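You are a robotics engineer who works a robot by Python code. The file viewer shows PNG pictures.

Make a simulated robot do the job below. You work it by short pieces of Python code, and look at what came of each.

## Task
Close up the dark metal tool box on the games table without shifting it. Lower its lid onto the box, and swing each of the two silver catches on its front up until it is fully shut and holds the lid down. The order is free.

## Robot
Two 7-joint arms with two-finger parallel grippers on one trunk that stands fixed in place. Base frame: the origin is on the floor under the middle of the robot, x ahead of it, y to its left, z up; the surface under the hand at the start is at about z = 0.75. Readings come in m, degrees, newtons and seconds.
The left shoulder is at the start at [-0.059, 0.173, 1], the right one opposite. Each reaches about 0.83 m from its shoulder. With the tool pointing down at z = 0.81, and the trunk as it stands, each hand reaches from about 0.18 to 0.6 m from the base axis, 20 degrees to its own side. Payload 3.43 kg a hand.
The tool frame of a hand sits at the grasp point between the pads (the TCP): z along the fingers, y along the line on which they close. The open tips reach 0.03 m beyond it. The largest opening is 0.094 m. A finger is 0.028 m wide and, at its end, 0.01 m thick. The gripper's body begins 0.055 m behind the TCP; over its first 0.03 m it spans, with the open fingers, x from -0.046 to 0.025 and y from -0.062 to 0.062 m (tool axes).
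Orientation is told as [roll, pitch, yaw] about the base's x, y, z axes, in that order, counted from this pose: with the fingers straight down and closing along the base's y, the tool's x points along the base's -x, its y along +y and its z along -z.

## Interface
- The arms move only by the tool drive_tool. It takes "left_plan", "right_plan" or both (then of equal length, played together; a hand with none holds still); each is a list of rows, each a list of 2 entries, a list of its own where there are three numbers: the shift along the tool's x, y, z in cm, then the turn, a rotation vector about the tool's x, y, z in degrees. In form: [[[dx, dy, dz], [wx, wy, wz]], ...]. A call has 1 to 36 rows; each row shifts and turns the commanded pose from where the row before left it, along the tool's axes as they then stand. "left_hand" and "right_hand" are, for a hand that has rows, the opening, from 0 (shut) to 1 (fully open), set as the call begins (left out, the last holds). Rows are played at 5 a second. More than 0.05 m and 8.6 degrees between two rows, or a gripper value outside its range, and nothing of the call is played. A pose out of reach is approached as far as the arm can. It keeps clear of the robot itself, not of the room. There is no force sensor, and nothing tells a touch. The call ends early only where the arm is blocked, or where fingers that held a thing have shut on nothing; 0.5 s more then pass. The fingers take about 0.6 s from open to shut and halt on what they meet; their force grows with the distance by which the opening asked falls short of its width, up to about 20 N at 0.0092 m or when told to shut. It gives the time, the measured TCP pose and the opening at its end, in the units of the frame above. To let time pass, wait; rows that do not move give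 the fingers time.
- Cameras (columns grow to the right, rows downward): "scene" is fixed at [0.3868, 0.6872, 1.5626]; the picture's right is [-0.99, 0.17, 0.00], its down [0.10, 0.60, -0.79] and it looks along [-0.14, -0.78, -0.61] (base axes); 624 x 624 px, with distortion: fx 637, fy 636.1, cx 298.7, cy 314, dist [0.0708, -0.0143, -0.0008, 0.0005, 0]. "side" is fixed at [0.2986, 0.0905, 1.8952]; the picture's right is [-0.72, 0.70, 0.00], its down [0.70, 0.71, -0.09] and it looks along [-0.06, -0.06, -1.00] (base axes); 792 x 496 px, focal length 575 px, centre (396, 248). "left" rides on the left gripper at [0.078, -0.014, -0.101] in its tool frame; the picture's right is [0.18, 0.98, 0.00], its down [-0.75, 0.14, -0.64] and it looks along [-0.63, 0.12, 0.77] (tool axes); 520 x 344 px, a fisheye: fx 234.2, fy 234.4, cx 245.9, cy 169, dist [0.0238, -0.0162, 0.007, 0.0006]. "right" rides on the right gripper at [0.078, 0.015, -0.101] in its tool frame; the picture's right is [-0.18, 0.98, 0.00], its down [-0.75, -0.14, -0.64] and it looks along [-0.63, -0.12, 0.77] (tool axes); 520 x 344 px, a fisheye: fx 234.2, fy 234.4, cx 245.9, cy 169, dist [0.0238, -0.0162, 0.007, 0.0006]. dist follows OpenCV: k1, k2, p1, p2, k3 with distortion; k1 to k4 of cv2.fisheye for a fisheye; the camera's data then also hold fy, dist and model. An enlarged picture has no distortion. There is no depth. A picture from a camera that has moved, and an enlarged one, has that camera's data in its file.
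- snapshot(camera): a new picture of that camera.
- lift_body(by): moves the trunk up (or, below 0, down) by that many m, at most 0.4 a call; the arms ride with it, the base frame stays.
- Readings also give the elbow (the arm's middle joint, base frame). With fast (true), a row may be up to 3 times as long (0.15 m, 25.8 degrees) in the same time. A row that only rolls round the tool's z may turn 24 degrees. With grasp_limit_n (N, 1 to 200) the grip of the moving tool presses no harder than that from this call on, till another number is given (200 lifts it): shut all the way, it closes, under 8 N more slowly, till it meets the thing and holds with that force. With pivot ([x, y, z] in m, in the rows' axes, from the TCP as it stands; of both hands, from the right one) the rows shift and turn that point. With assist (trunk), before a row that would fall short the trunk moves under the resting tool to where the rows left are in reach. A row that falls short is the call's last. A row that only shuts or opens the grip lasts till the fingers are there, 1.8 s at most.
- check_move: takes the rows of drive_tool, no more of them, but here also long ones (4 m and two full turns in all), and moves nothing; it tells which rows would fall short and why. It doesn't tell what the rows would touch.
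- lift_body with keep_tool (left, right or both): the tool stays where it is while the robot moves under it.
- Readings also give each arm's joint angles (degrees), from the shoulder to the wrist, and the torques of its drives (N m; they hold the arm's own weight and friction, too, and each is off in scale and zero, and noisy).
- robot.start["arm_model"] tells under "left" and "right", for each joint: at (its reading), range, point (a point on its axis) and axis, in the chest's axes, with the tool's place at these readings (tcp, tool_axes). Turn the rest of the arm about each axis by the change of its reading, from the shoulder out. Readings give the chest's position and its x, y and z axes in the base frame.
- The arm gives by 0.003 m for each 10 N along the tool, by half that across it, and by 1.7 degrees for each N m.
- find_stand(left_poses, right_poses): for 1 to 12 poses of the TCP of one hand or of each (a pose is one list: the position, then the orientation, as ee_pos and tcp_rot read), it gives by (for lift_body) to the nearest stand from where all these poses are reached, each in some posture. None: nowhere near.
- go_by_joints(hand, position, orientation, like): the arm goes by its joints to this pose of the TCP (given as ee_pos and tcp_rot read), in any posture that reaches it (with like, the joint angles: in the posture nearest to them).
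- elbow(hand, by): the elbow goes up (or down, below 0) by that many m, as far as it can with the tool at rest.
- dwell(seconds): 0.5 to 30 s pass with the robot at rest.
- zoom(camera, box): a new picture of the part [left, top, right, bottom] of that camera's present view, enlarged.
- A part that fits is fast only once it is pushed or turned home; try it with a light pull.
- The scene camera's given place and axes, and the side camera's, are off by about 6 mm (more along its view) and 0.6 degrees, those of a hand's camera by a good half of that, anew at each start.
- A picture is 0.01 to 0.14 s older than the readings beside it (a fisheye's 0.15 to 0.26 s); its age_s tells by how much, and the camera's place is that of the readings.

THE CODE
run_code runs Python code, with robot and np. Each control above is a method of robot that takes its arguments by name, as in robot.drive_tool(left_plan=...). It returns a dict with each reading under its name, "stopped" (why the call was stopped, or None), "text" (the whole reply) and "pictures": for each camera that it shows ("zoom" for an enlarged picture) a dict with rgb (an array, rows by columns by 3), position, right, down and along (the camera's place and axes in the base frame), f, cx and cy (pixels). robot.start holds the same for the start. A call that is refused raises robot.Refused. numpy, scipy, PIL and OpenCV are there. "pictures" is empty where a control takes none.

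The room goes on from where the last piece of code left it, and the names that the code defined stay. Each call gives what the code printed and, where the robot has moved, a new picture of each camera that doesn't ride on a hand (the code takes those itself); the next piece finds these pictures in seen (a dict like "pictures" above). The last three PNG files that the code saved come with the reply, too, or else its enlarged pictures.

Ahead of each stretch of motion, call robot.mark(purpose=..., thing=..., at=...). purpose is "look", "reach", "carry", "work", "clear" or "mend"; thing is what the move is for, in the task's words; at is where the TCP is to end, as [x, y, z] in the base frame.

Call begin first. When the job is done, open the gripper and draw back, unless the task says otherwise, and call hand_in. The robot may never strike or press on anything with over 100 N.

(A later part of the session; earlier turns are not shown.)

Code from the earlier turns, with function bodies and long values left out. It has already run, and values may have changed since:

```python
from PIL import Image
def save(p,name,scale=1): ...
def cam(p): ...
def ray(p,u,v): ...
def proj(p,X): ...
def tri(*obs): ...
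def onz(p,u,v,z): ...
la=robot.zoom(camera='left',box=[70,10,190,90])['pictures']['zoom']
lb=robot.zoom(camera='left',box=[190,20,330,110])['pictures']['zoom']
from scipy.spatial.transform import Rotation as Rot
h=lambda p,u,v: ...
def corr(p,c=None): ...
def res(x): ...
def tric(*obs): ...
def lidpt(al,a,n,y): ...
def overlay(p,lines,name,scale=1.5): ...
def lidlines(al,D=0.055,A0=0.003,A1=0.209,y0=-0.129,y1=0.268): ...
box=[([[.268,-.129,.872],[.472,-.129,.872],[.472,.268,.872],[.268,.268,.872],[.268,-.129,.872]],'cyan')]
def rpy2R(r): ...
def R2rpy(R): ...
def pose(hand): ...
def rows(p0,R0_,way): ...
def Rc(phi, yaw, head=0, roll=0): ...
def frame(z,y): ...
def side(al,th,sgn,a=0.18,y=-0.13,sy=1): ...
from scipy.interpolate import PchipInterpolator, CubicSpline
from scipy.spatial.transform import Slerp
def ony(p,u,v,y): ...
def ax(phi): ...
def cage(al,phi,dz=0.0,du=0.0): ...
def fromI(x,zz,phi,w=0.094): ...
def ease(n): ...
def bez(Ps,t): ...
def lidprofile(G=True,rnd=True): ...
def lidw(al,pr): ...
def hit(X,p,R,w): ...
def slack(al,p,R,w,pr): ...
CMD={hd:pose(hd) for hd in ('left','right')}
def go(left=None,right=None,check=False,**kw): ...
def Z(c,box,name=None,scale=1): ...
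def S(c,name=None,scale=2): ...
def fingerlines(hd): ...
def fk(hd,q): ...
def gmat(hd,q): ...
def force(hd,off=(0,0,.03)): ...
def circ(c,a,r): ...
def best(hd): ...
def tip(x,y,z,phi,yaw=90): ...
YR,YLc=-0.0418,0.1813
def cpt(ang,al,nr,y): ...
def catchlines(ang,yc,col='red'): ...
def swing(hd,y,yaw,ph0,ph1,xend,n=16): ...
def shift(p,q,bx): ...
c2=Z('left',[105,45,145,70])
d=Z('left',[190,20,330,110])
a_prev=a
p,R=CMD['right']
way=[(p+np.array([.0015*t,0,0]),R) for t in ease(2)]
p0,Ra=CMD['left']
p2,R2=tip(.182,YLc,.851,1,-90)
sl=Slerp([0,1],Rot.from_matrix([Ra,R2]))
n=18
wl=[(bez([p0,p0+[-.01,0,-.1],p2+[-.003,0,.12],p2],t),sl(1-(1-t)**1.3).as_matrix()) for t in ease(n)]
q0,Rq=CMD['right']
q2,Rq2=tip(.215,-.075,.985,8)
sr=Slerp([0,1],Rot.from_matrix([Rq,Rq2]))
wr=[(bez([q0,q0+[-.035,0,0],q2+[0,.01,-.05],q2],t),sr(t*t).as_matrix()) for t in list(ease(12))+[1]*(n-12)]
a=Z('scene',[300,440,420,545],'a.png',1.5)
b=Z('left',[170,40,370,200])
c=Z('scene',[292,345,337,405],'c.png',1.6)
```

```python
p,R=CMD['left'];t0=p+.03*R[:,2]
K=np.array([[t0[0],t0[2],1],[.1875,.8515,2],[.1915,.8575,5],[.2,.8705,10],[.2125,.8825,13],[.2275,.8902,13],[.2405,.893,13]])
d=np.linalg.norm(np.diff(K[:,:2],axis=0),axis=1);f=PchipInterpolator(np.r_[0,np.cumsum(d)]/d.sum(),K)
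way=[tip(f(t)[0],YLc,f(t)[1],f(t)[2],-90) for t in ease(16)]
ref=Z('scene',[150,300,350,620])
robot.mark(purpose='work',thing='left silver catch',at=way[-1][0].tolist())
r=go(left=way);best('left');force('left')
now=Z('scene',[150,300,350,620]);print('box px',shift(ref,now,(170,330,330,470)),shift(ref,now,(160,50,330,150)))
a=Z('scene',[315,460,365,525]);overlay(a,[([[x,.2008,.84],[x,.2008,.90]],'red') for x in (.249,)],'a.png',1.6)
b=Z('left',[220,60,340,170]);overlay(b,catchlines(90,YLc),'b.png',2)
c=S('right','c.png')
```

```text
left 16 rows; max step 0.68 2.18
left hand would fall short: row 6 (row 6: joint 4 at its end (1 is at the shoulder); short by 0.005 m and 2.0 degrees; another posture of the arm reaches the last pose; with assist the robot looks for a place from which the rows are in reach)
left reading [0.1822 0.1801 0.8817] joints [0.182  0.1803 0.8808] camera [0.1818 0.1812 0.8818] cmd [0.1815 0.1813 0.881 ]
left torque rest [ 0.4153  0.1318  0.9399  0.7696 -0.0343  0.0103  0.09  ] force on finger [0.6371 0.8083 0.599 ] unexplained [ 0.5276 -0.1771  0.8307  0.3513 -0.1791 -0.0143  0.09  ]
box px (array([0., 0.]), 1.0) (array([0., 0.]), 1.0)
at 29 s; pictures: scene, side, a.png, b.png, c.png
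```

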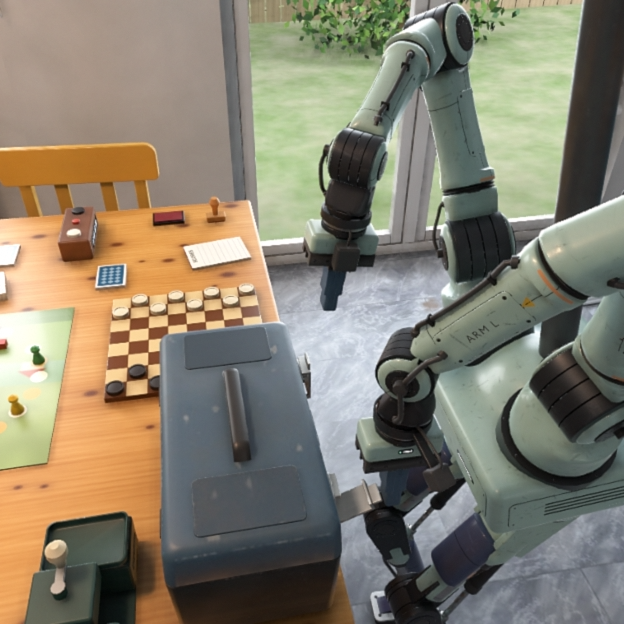

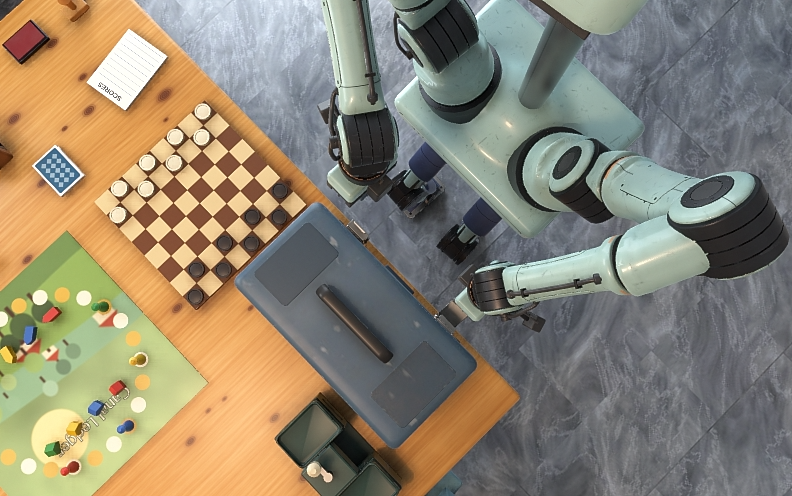

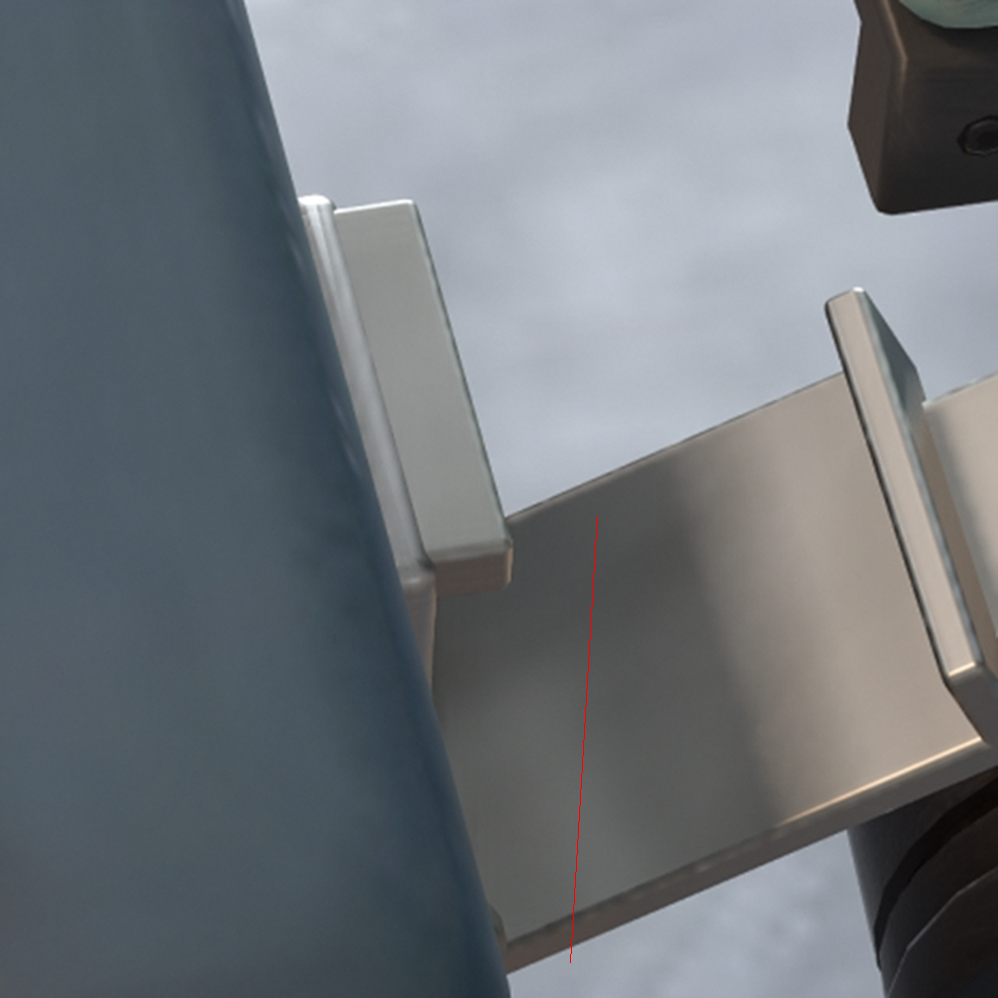

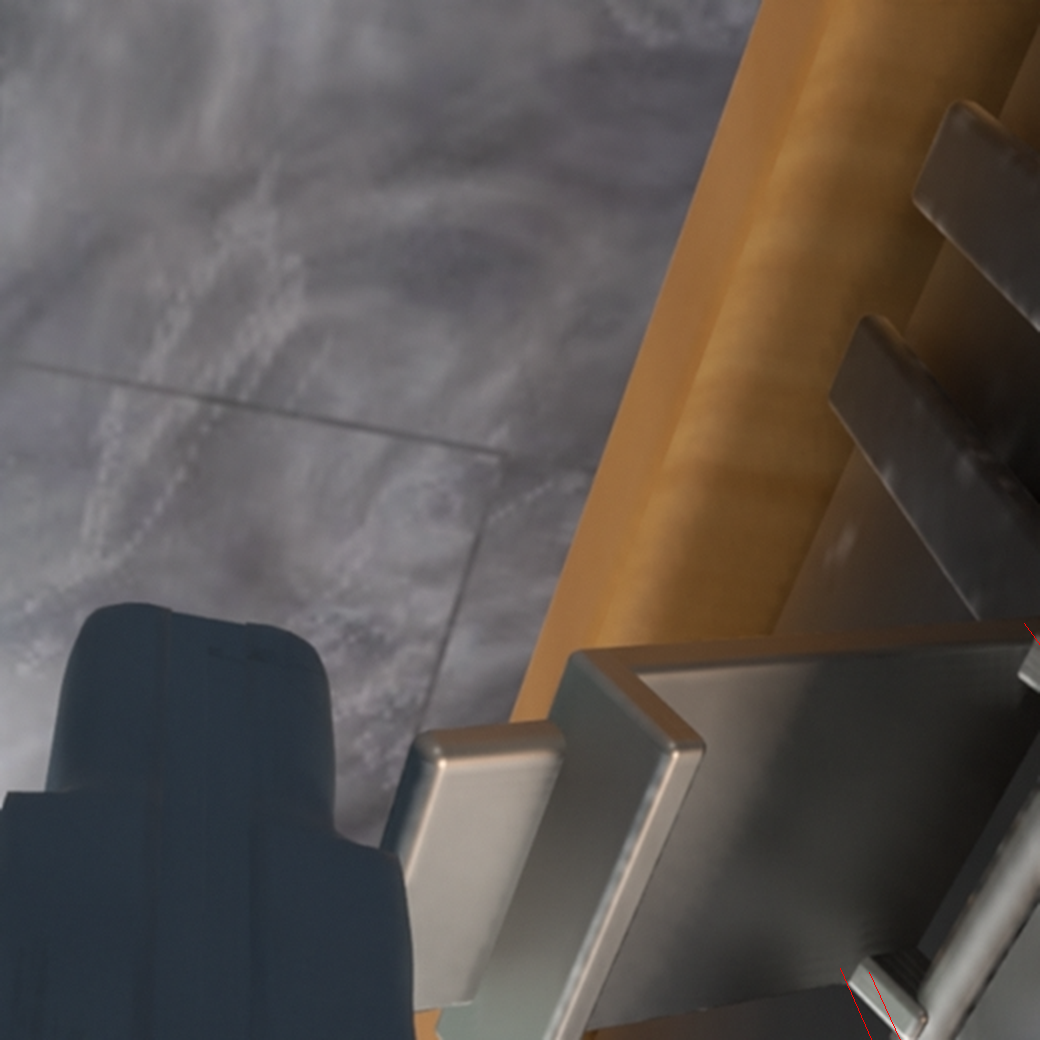

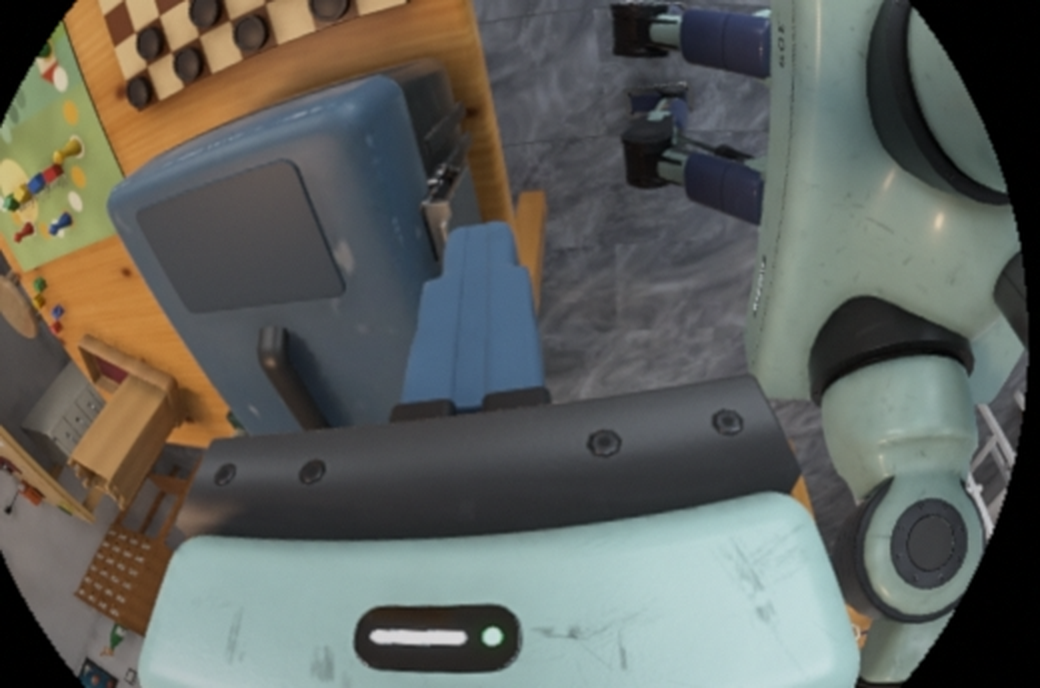

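```python
K=np.array([[t0[0],t0[2],1],[.1875,.8515,1.3],[.191,.858,2.3],[.1987,.871,5],[.2116,.883,9],[.2272,.8902,12],[.241,.893,13]])
d=np.linalg.norm(np.diff(K[:,:2],axis=0),axis=1);f=PchipInterpolator(np.r_[0,np.cumsum(d)]/d.sum(),K)
way=[tip(f(t)[0],YLc,f(t)[1],f(t)[2],-90) for t in ease(16)]
robot.mark(purpose='work',thing='left silver catch',at=way[-1][0].tolist())
r=go(left=way);best('left');force('left')
now=Z('scene',[150,300,350,620]);print('box px',shift(ref,now,(170,330,330,470)),shift(ref,now,(160,50,330,150)))
a=Z('scene',[315,460,365,525]);overlay(a,[([[x,.2008,.84],[x,.2008,.90]],'red') for x in (.249,)],'a.png',1.6)
b=Z('left',[220,60,340,170]);overlay(b,catchlines(90,YLc),'b.png',2)
```

```text
left 16 rows; max step 0.66 1.7
clock: 32.2
left_ee_pos: [0.2321, 0.1797, 0.9226]
left_tcp_rot: [12.7, 0.1, -89.9]
left_gripper_width: 0.0002
left_joint angles: [11.0, -9.2, 21.0, 140.7, -35.2, 34.6, -56.3]
left_joint torques: [-1.67, -5.62, 2.9, -4.01, -0.08, -0.7, -0.07]
left_elbow: [-0.031, 0.2719, 1.308]
right_ee_pos: [0.2109, -0.0749, 1.0137]
right_tcp_rot: [-8.3, 0.0, 90.1]
right_gripper_width: 0.0
right_joint angles: [-82.2, -8.2, -37.9, 127.3, -34.2, 65.5, -32.1]
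right_joint torques: [-1.98, 0.31, 3.39, -5.25, -0.13, -0.02, 0.03]
right_elbow: [0.0008, -0.3025, 1.2874]
left joints allow a turn about the tool's z of: [120.0, -290.0]
trunk travel left (down, up): [-0.276, 0.059]
chest position: [-0.0895, -0.0003, 1.0037]
chest axes: [[0.9893, 0.0, -0.1456], [0.0, 1.0, 0.0], [0.1456, 0.0, 0.9893]]
left error mm [-2.1515 -1.6     0.3689] deg [0.0997 0.3001 0.1003]
left reading [0.2321 0.1797 0.9226] joints [0.2332 0.1807 0.9225] camera [0.2326 0.1818 0.9222] cmd [0.2343 0.1813 0.9222]
left torque rest [-0.1999  0.0725  1.1636  0.0435  0.0128 -0.4581 -0.07  ] force on finger [-0.973   2.0812  0.3481] unexplained [ 0.415  -0.1733  0.5701  0.2957 -0.1545 -0.0167 -0.0701]
box px (array([0., 0.]), 0.99) (array([0., 0.]), 1.0)
at 32 s; pictures: scene, side, a.png, b.png
```

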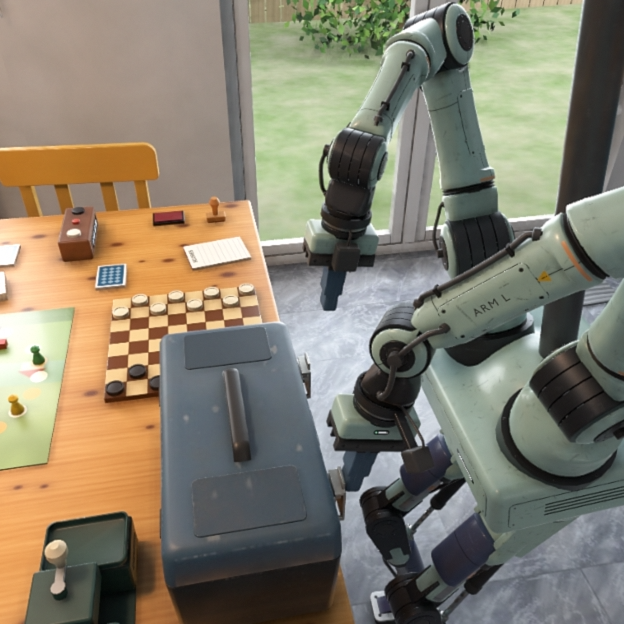

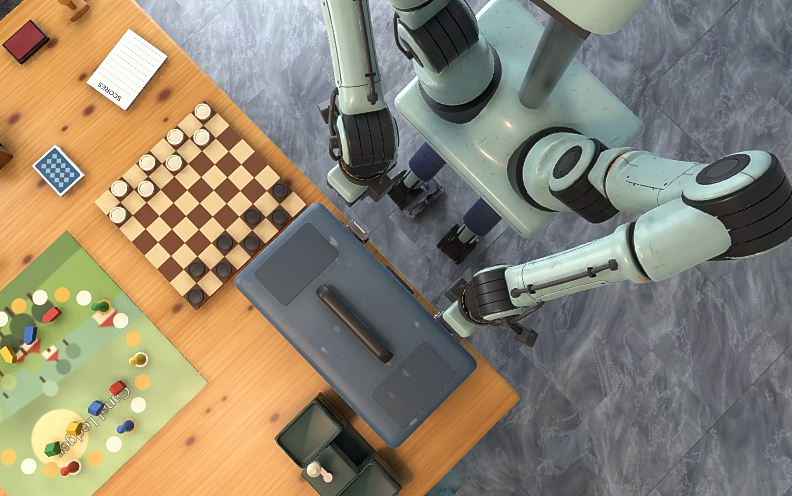

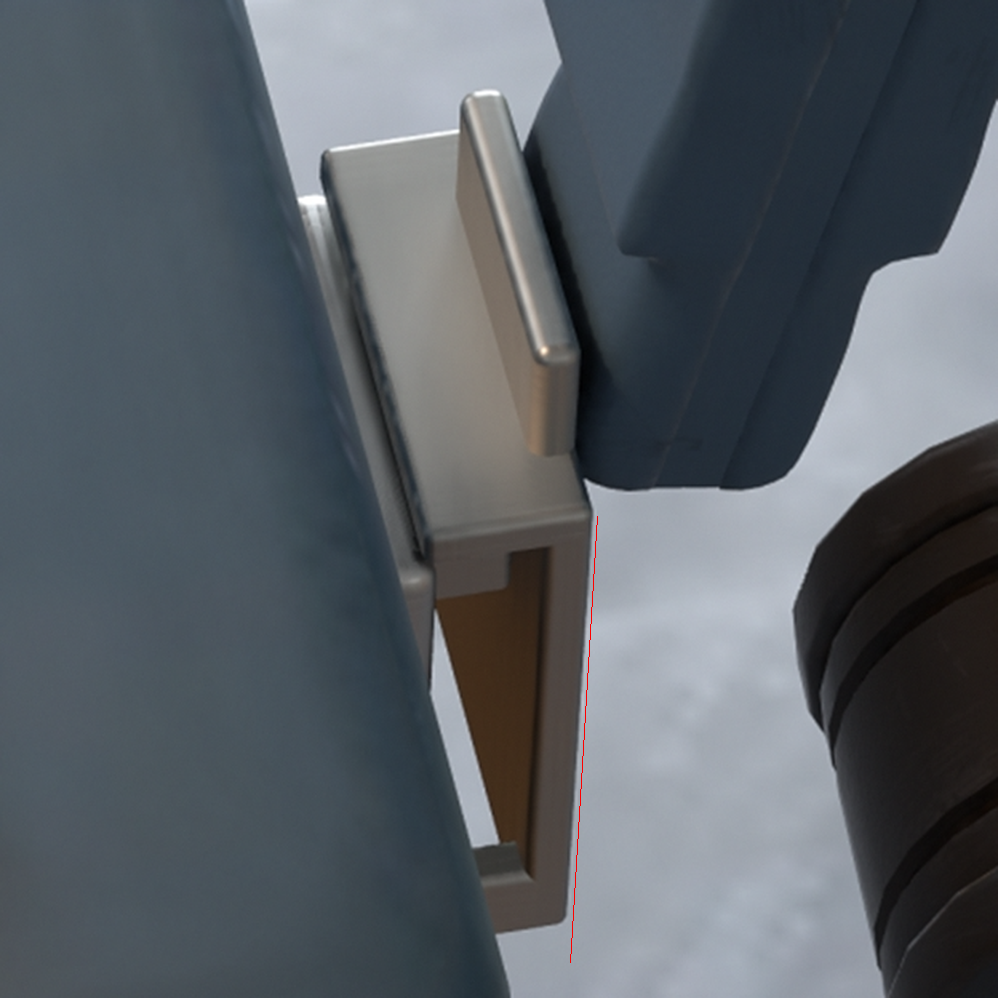

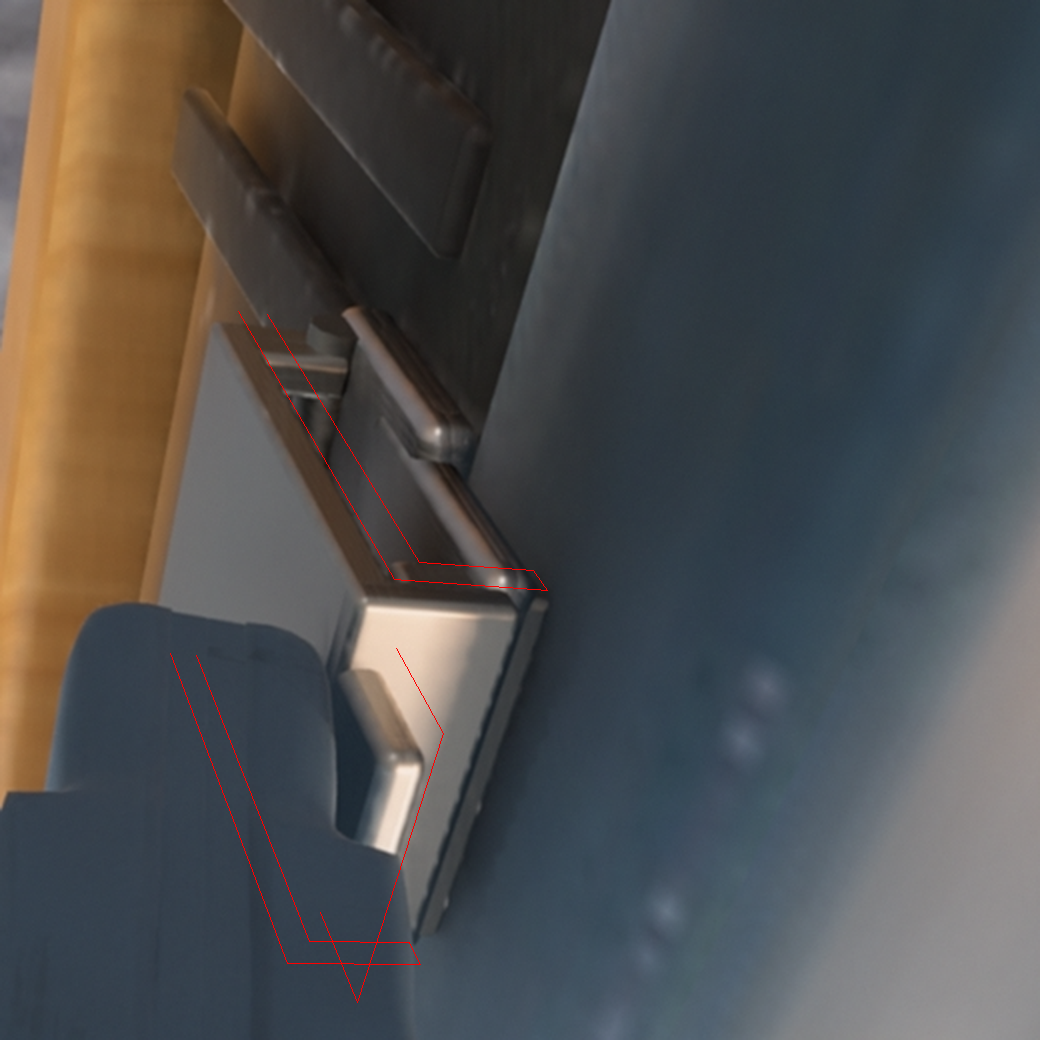

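```python
q0,Rq=CMD['left'];q2,Rq2=tip(.215,.195,.96,10,-90)
sr=Slerp([0,1],Rot.from_matrix([Rq,Rq2]))
wl=[(bez([q0,q0+[-.028,0,0],q2+[0,-.005,-.035],q2],t),sr(t*t).as_matrix()) for t in ease(7)]
l3,Rl3=tip(.215,.215,1.04,8,-90);r3,Rr3=tip(.215,-.095,1.04,8)
robot.mark(purpose='clear',thing='tool box',at=l3.tolist())
r=go(left=wl)
if r and r['stopped'] is None:
    def line(hd,p,R,n):
        p0,R0_=CMD[hd];s=Slerp([0,1],Rot.from_matrix([R0_,R]));return [(p0+(p-p0)*t,s(t).as_matrix()) for t in ease(n)]
    r=go(left=line('left',l3,Rl3,6),right=line('right',r3,Rr3,6),left_hand=1.0,right_hand=1.0)
a=Z('scene',[315,460,365,525]);overlay(a,[([[.249,.2008,.84],[.249,.2008,.90]],'red')],'a1.png',1.2)
a=Z('scene',[292,345,337,405]);overlay(a,[([[.249,-.0223,.84],[.249,-.0223,.90]],'red')],'a2.png',1.2)
Image.fromarray(np.hstack([np.array(Image.open('a1.png')),np.array(Image.open('a2.png'))])).save('a.png')
b=Z('scene',[0,240,400,624]);overlay(b,box,'b.png',1.5)
c=Z('side',[140,170,520,496],'c.png',1.5)
```

```text
left 7 rows; max step 1.84 0.83
clock: 34.0
left_ee_pos: [0.2092, 0.195, 0.9897]
left_tcp_rot: [9.9, 0.0, -89.9]
left_gripper_width: 0.0002
left_joint angles: [7.6, -20.5, 17.8, 135.2, -20.7, 50.8, -71.9]
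left_joint torques: [-1.15, -3.83, 2.68, -4.0, 0.02, -0.03, 0.05]
left_elbow: [-0.0921, 0.2608, 1.3116]
right_ee_pos: [0.2112, -0.075, 1.0137]
right_tcp_rot: [-8.2, 0.0, 90.1]
right_gripper_width: 0.0
right_joint angles: [-82.2, -8.2, -37.9, 127.3, -34.2, 65.5, -32.1]
right_joint torques: [-2.0, 0.2, 3.4, -5.23, -0.13, -0.02, 0.03]
right_elbow: [0.0008, -0.3025, 1.2874]
left joints allow a turn about the tool's z of: [110.0, -200.0]
trunk travel left (down, up): [-0.276, 0.059]
chest position: [-0.0893, -0.0003, 1.0036]
chest axes: [[0.9893, 0.0, -0.146], [0.0, 1.0, 0.0], [0.146, 0.0, 0.9893]]
left error mm [-0.5906  0.      0.1558] deg [-0.0001  0.1     0.1   ]
left 6 rows; max step 1.99 0.48
right 6 rows; max step 1.41 0.0
clock: 35.8
left_ee_pos: [0.2106, 0.2151, 1.0709]
left_tcp_rot: [8.0, -0.2, -90.0]
left_gripper_width: 0.0942
left_joint angles: [5.1, -23.8, 15.6, 121.2, -16.6, 69.0, -78.7]
left_joint torques: [-0.68, -3.33, 2.96, -4.04, -0.04, -0.14, 0.08]
left_elbow: [-0.1102, 0.2598, 1.3072]
right_ee_pos: [0.2116, -0.0955, 1.0699]
right_tcp_rot: [-8.2, 0.0, 90.1]
right_gripper_width: 0.0939
right_joint angles: [-82.0, -13.6, -33.5, 119.8, -33.7, 78.2, -34.5]
right_joint torques: [-1.7, 1.41, 3.84, -5.18, -0.18, -0.06, 0.07]
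right_elbow: [-0.0047, -0.3277, 1.2777]
left joints allow a turn about the tool's z of: [110.0, -180.0]
right joints allow a turn about the tool's z of: [210.0, -160.0]
trunk travel left (down, up): [-0.276, 0.059]
chest position: [-0.0894, -0.0003, 1.0035]
chest axes: [[0.9893, 0.0, -0.1459], [0.0, 1.0, 0.0], [0.1459, 0.0, 0.9893]]
left error mm [-0.2248  0.1     1.192 ] deg [-0.2 -0.  -0. ]
right error mm [ 0.7752 -0.5     0.192 ] deg [ 0.0002 -0.2     0.1   ]
at 36 s; pictures: scene, side, a.png, b.png, c.png
```

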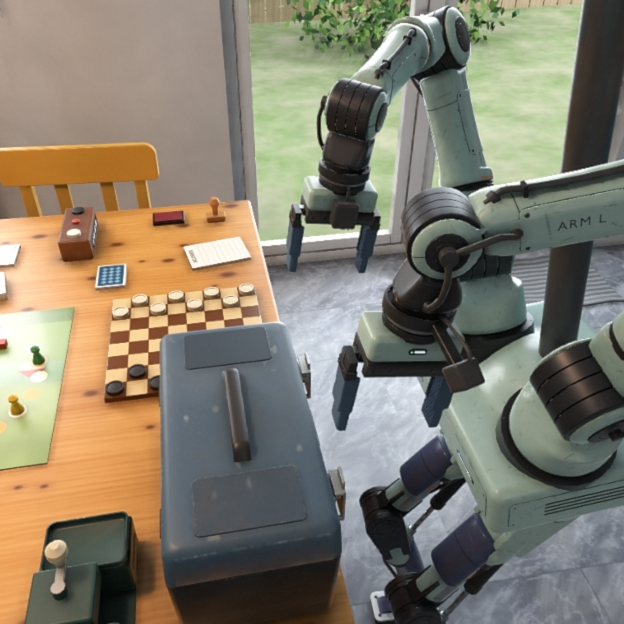

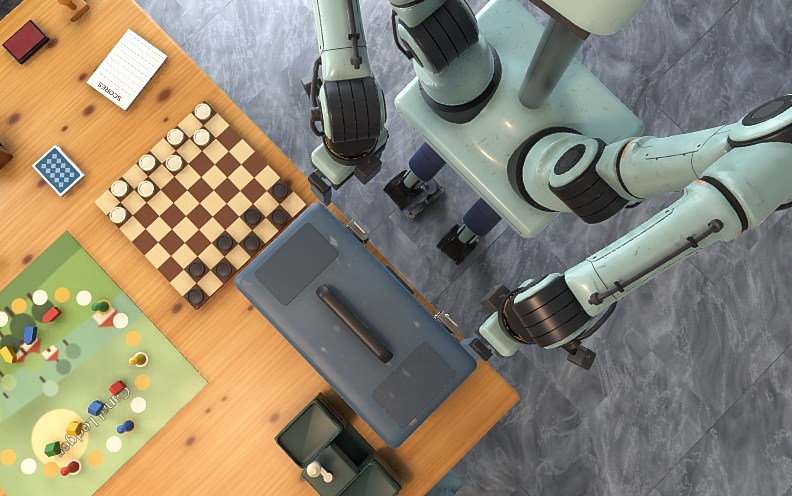

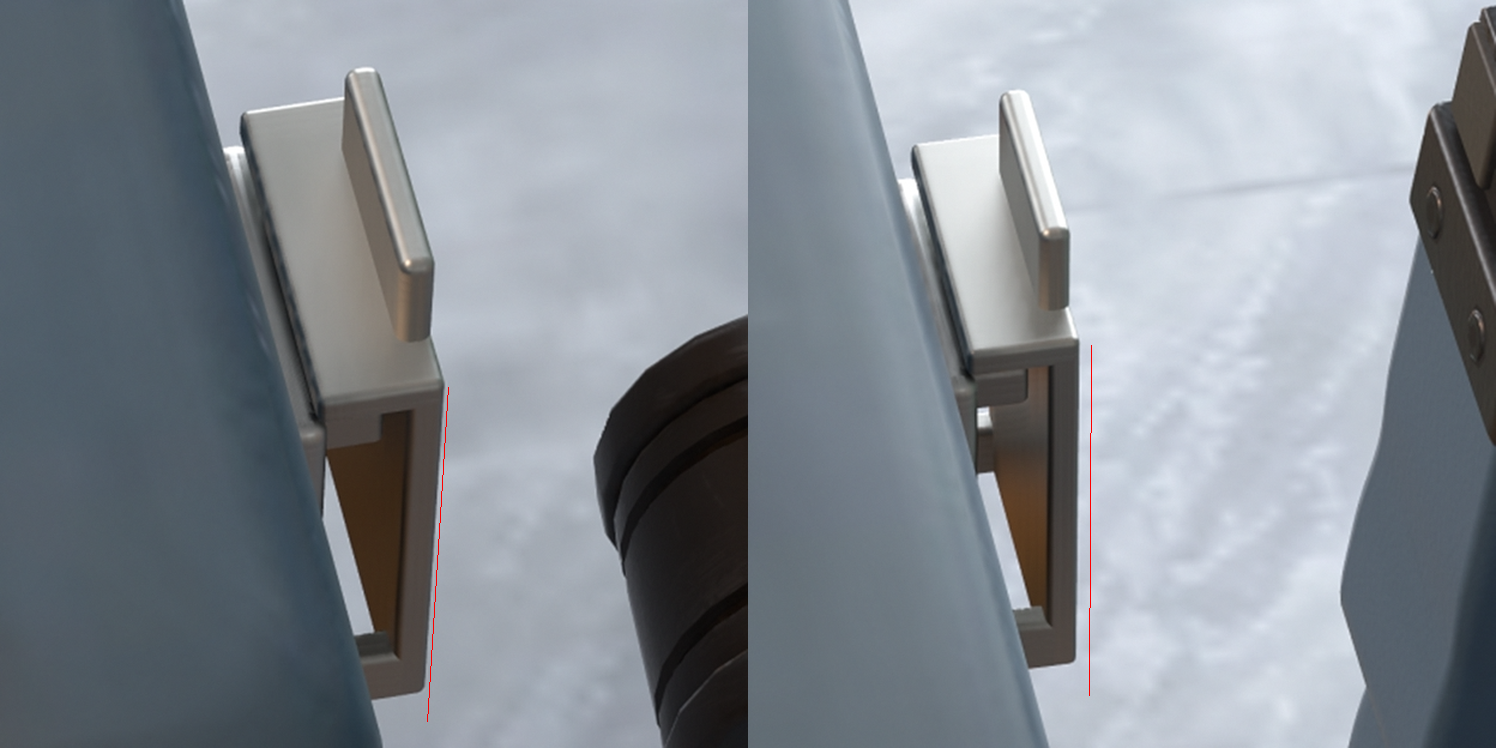

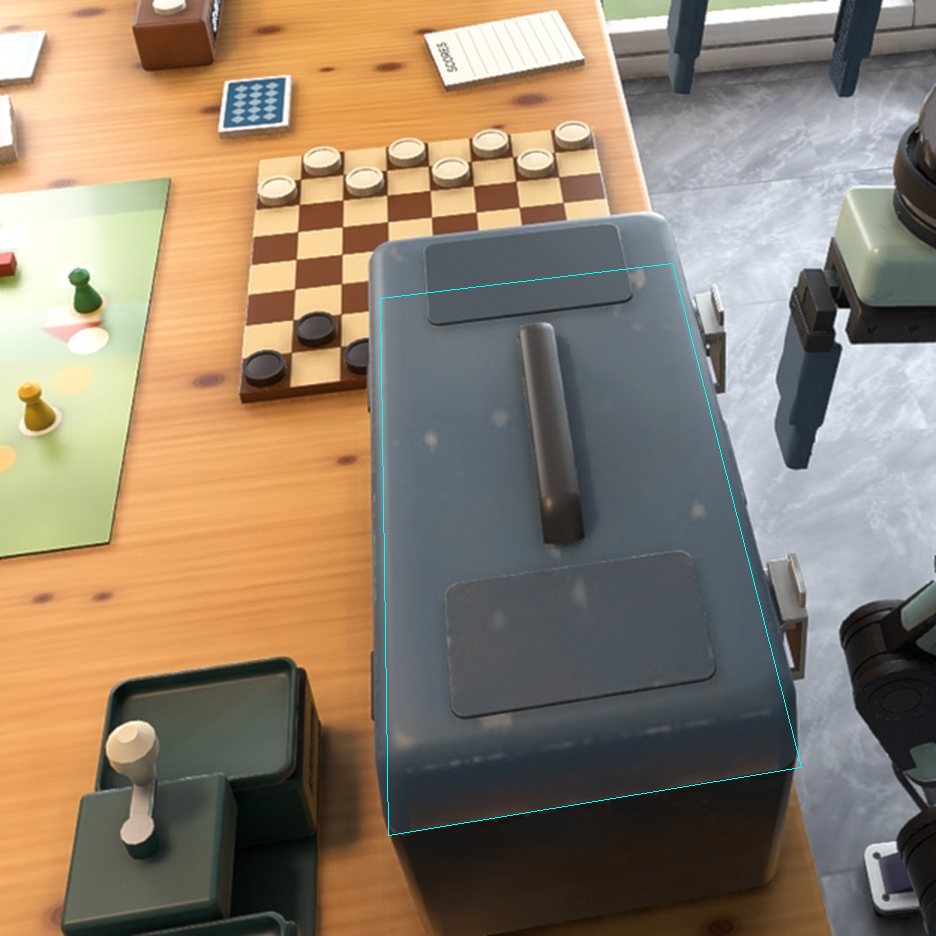

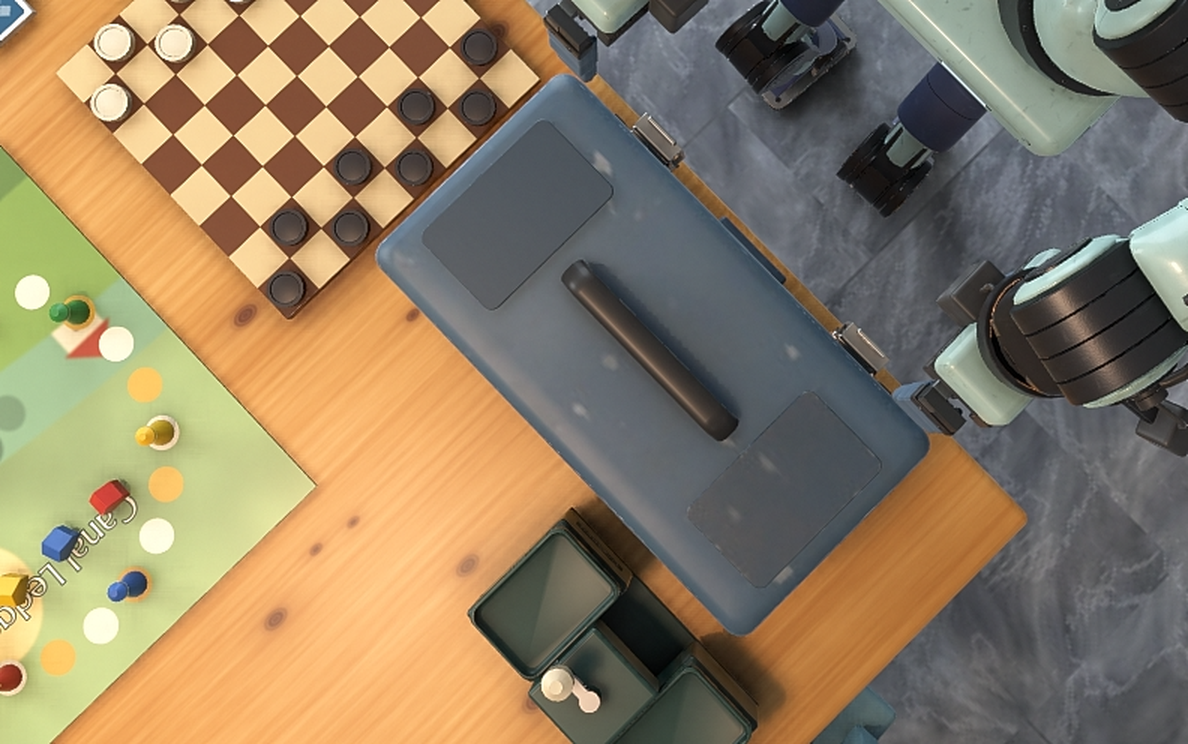

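Request:
hand_in()

```text
Handed in.
```

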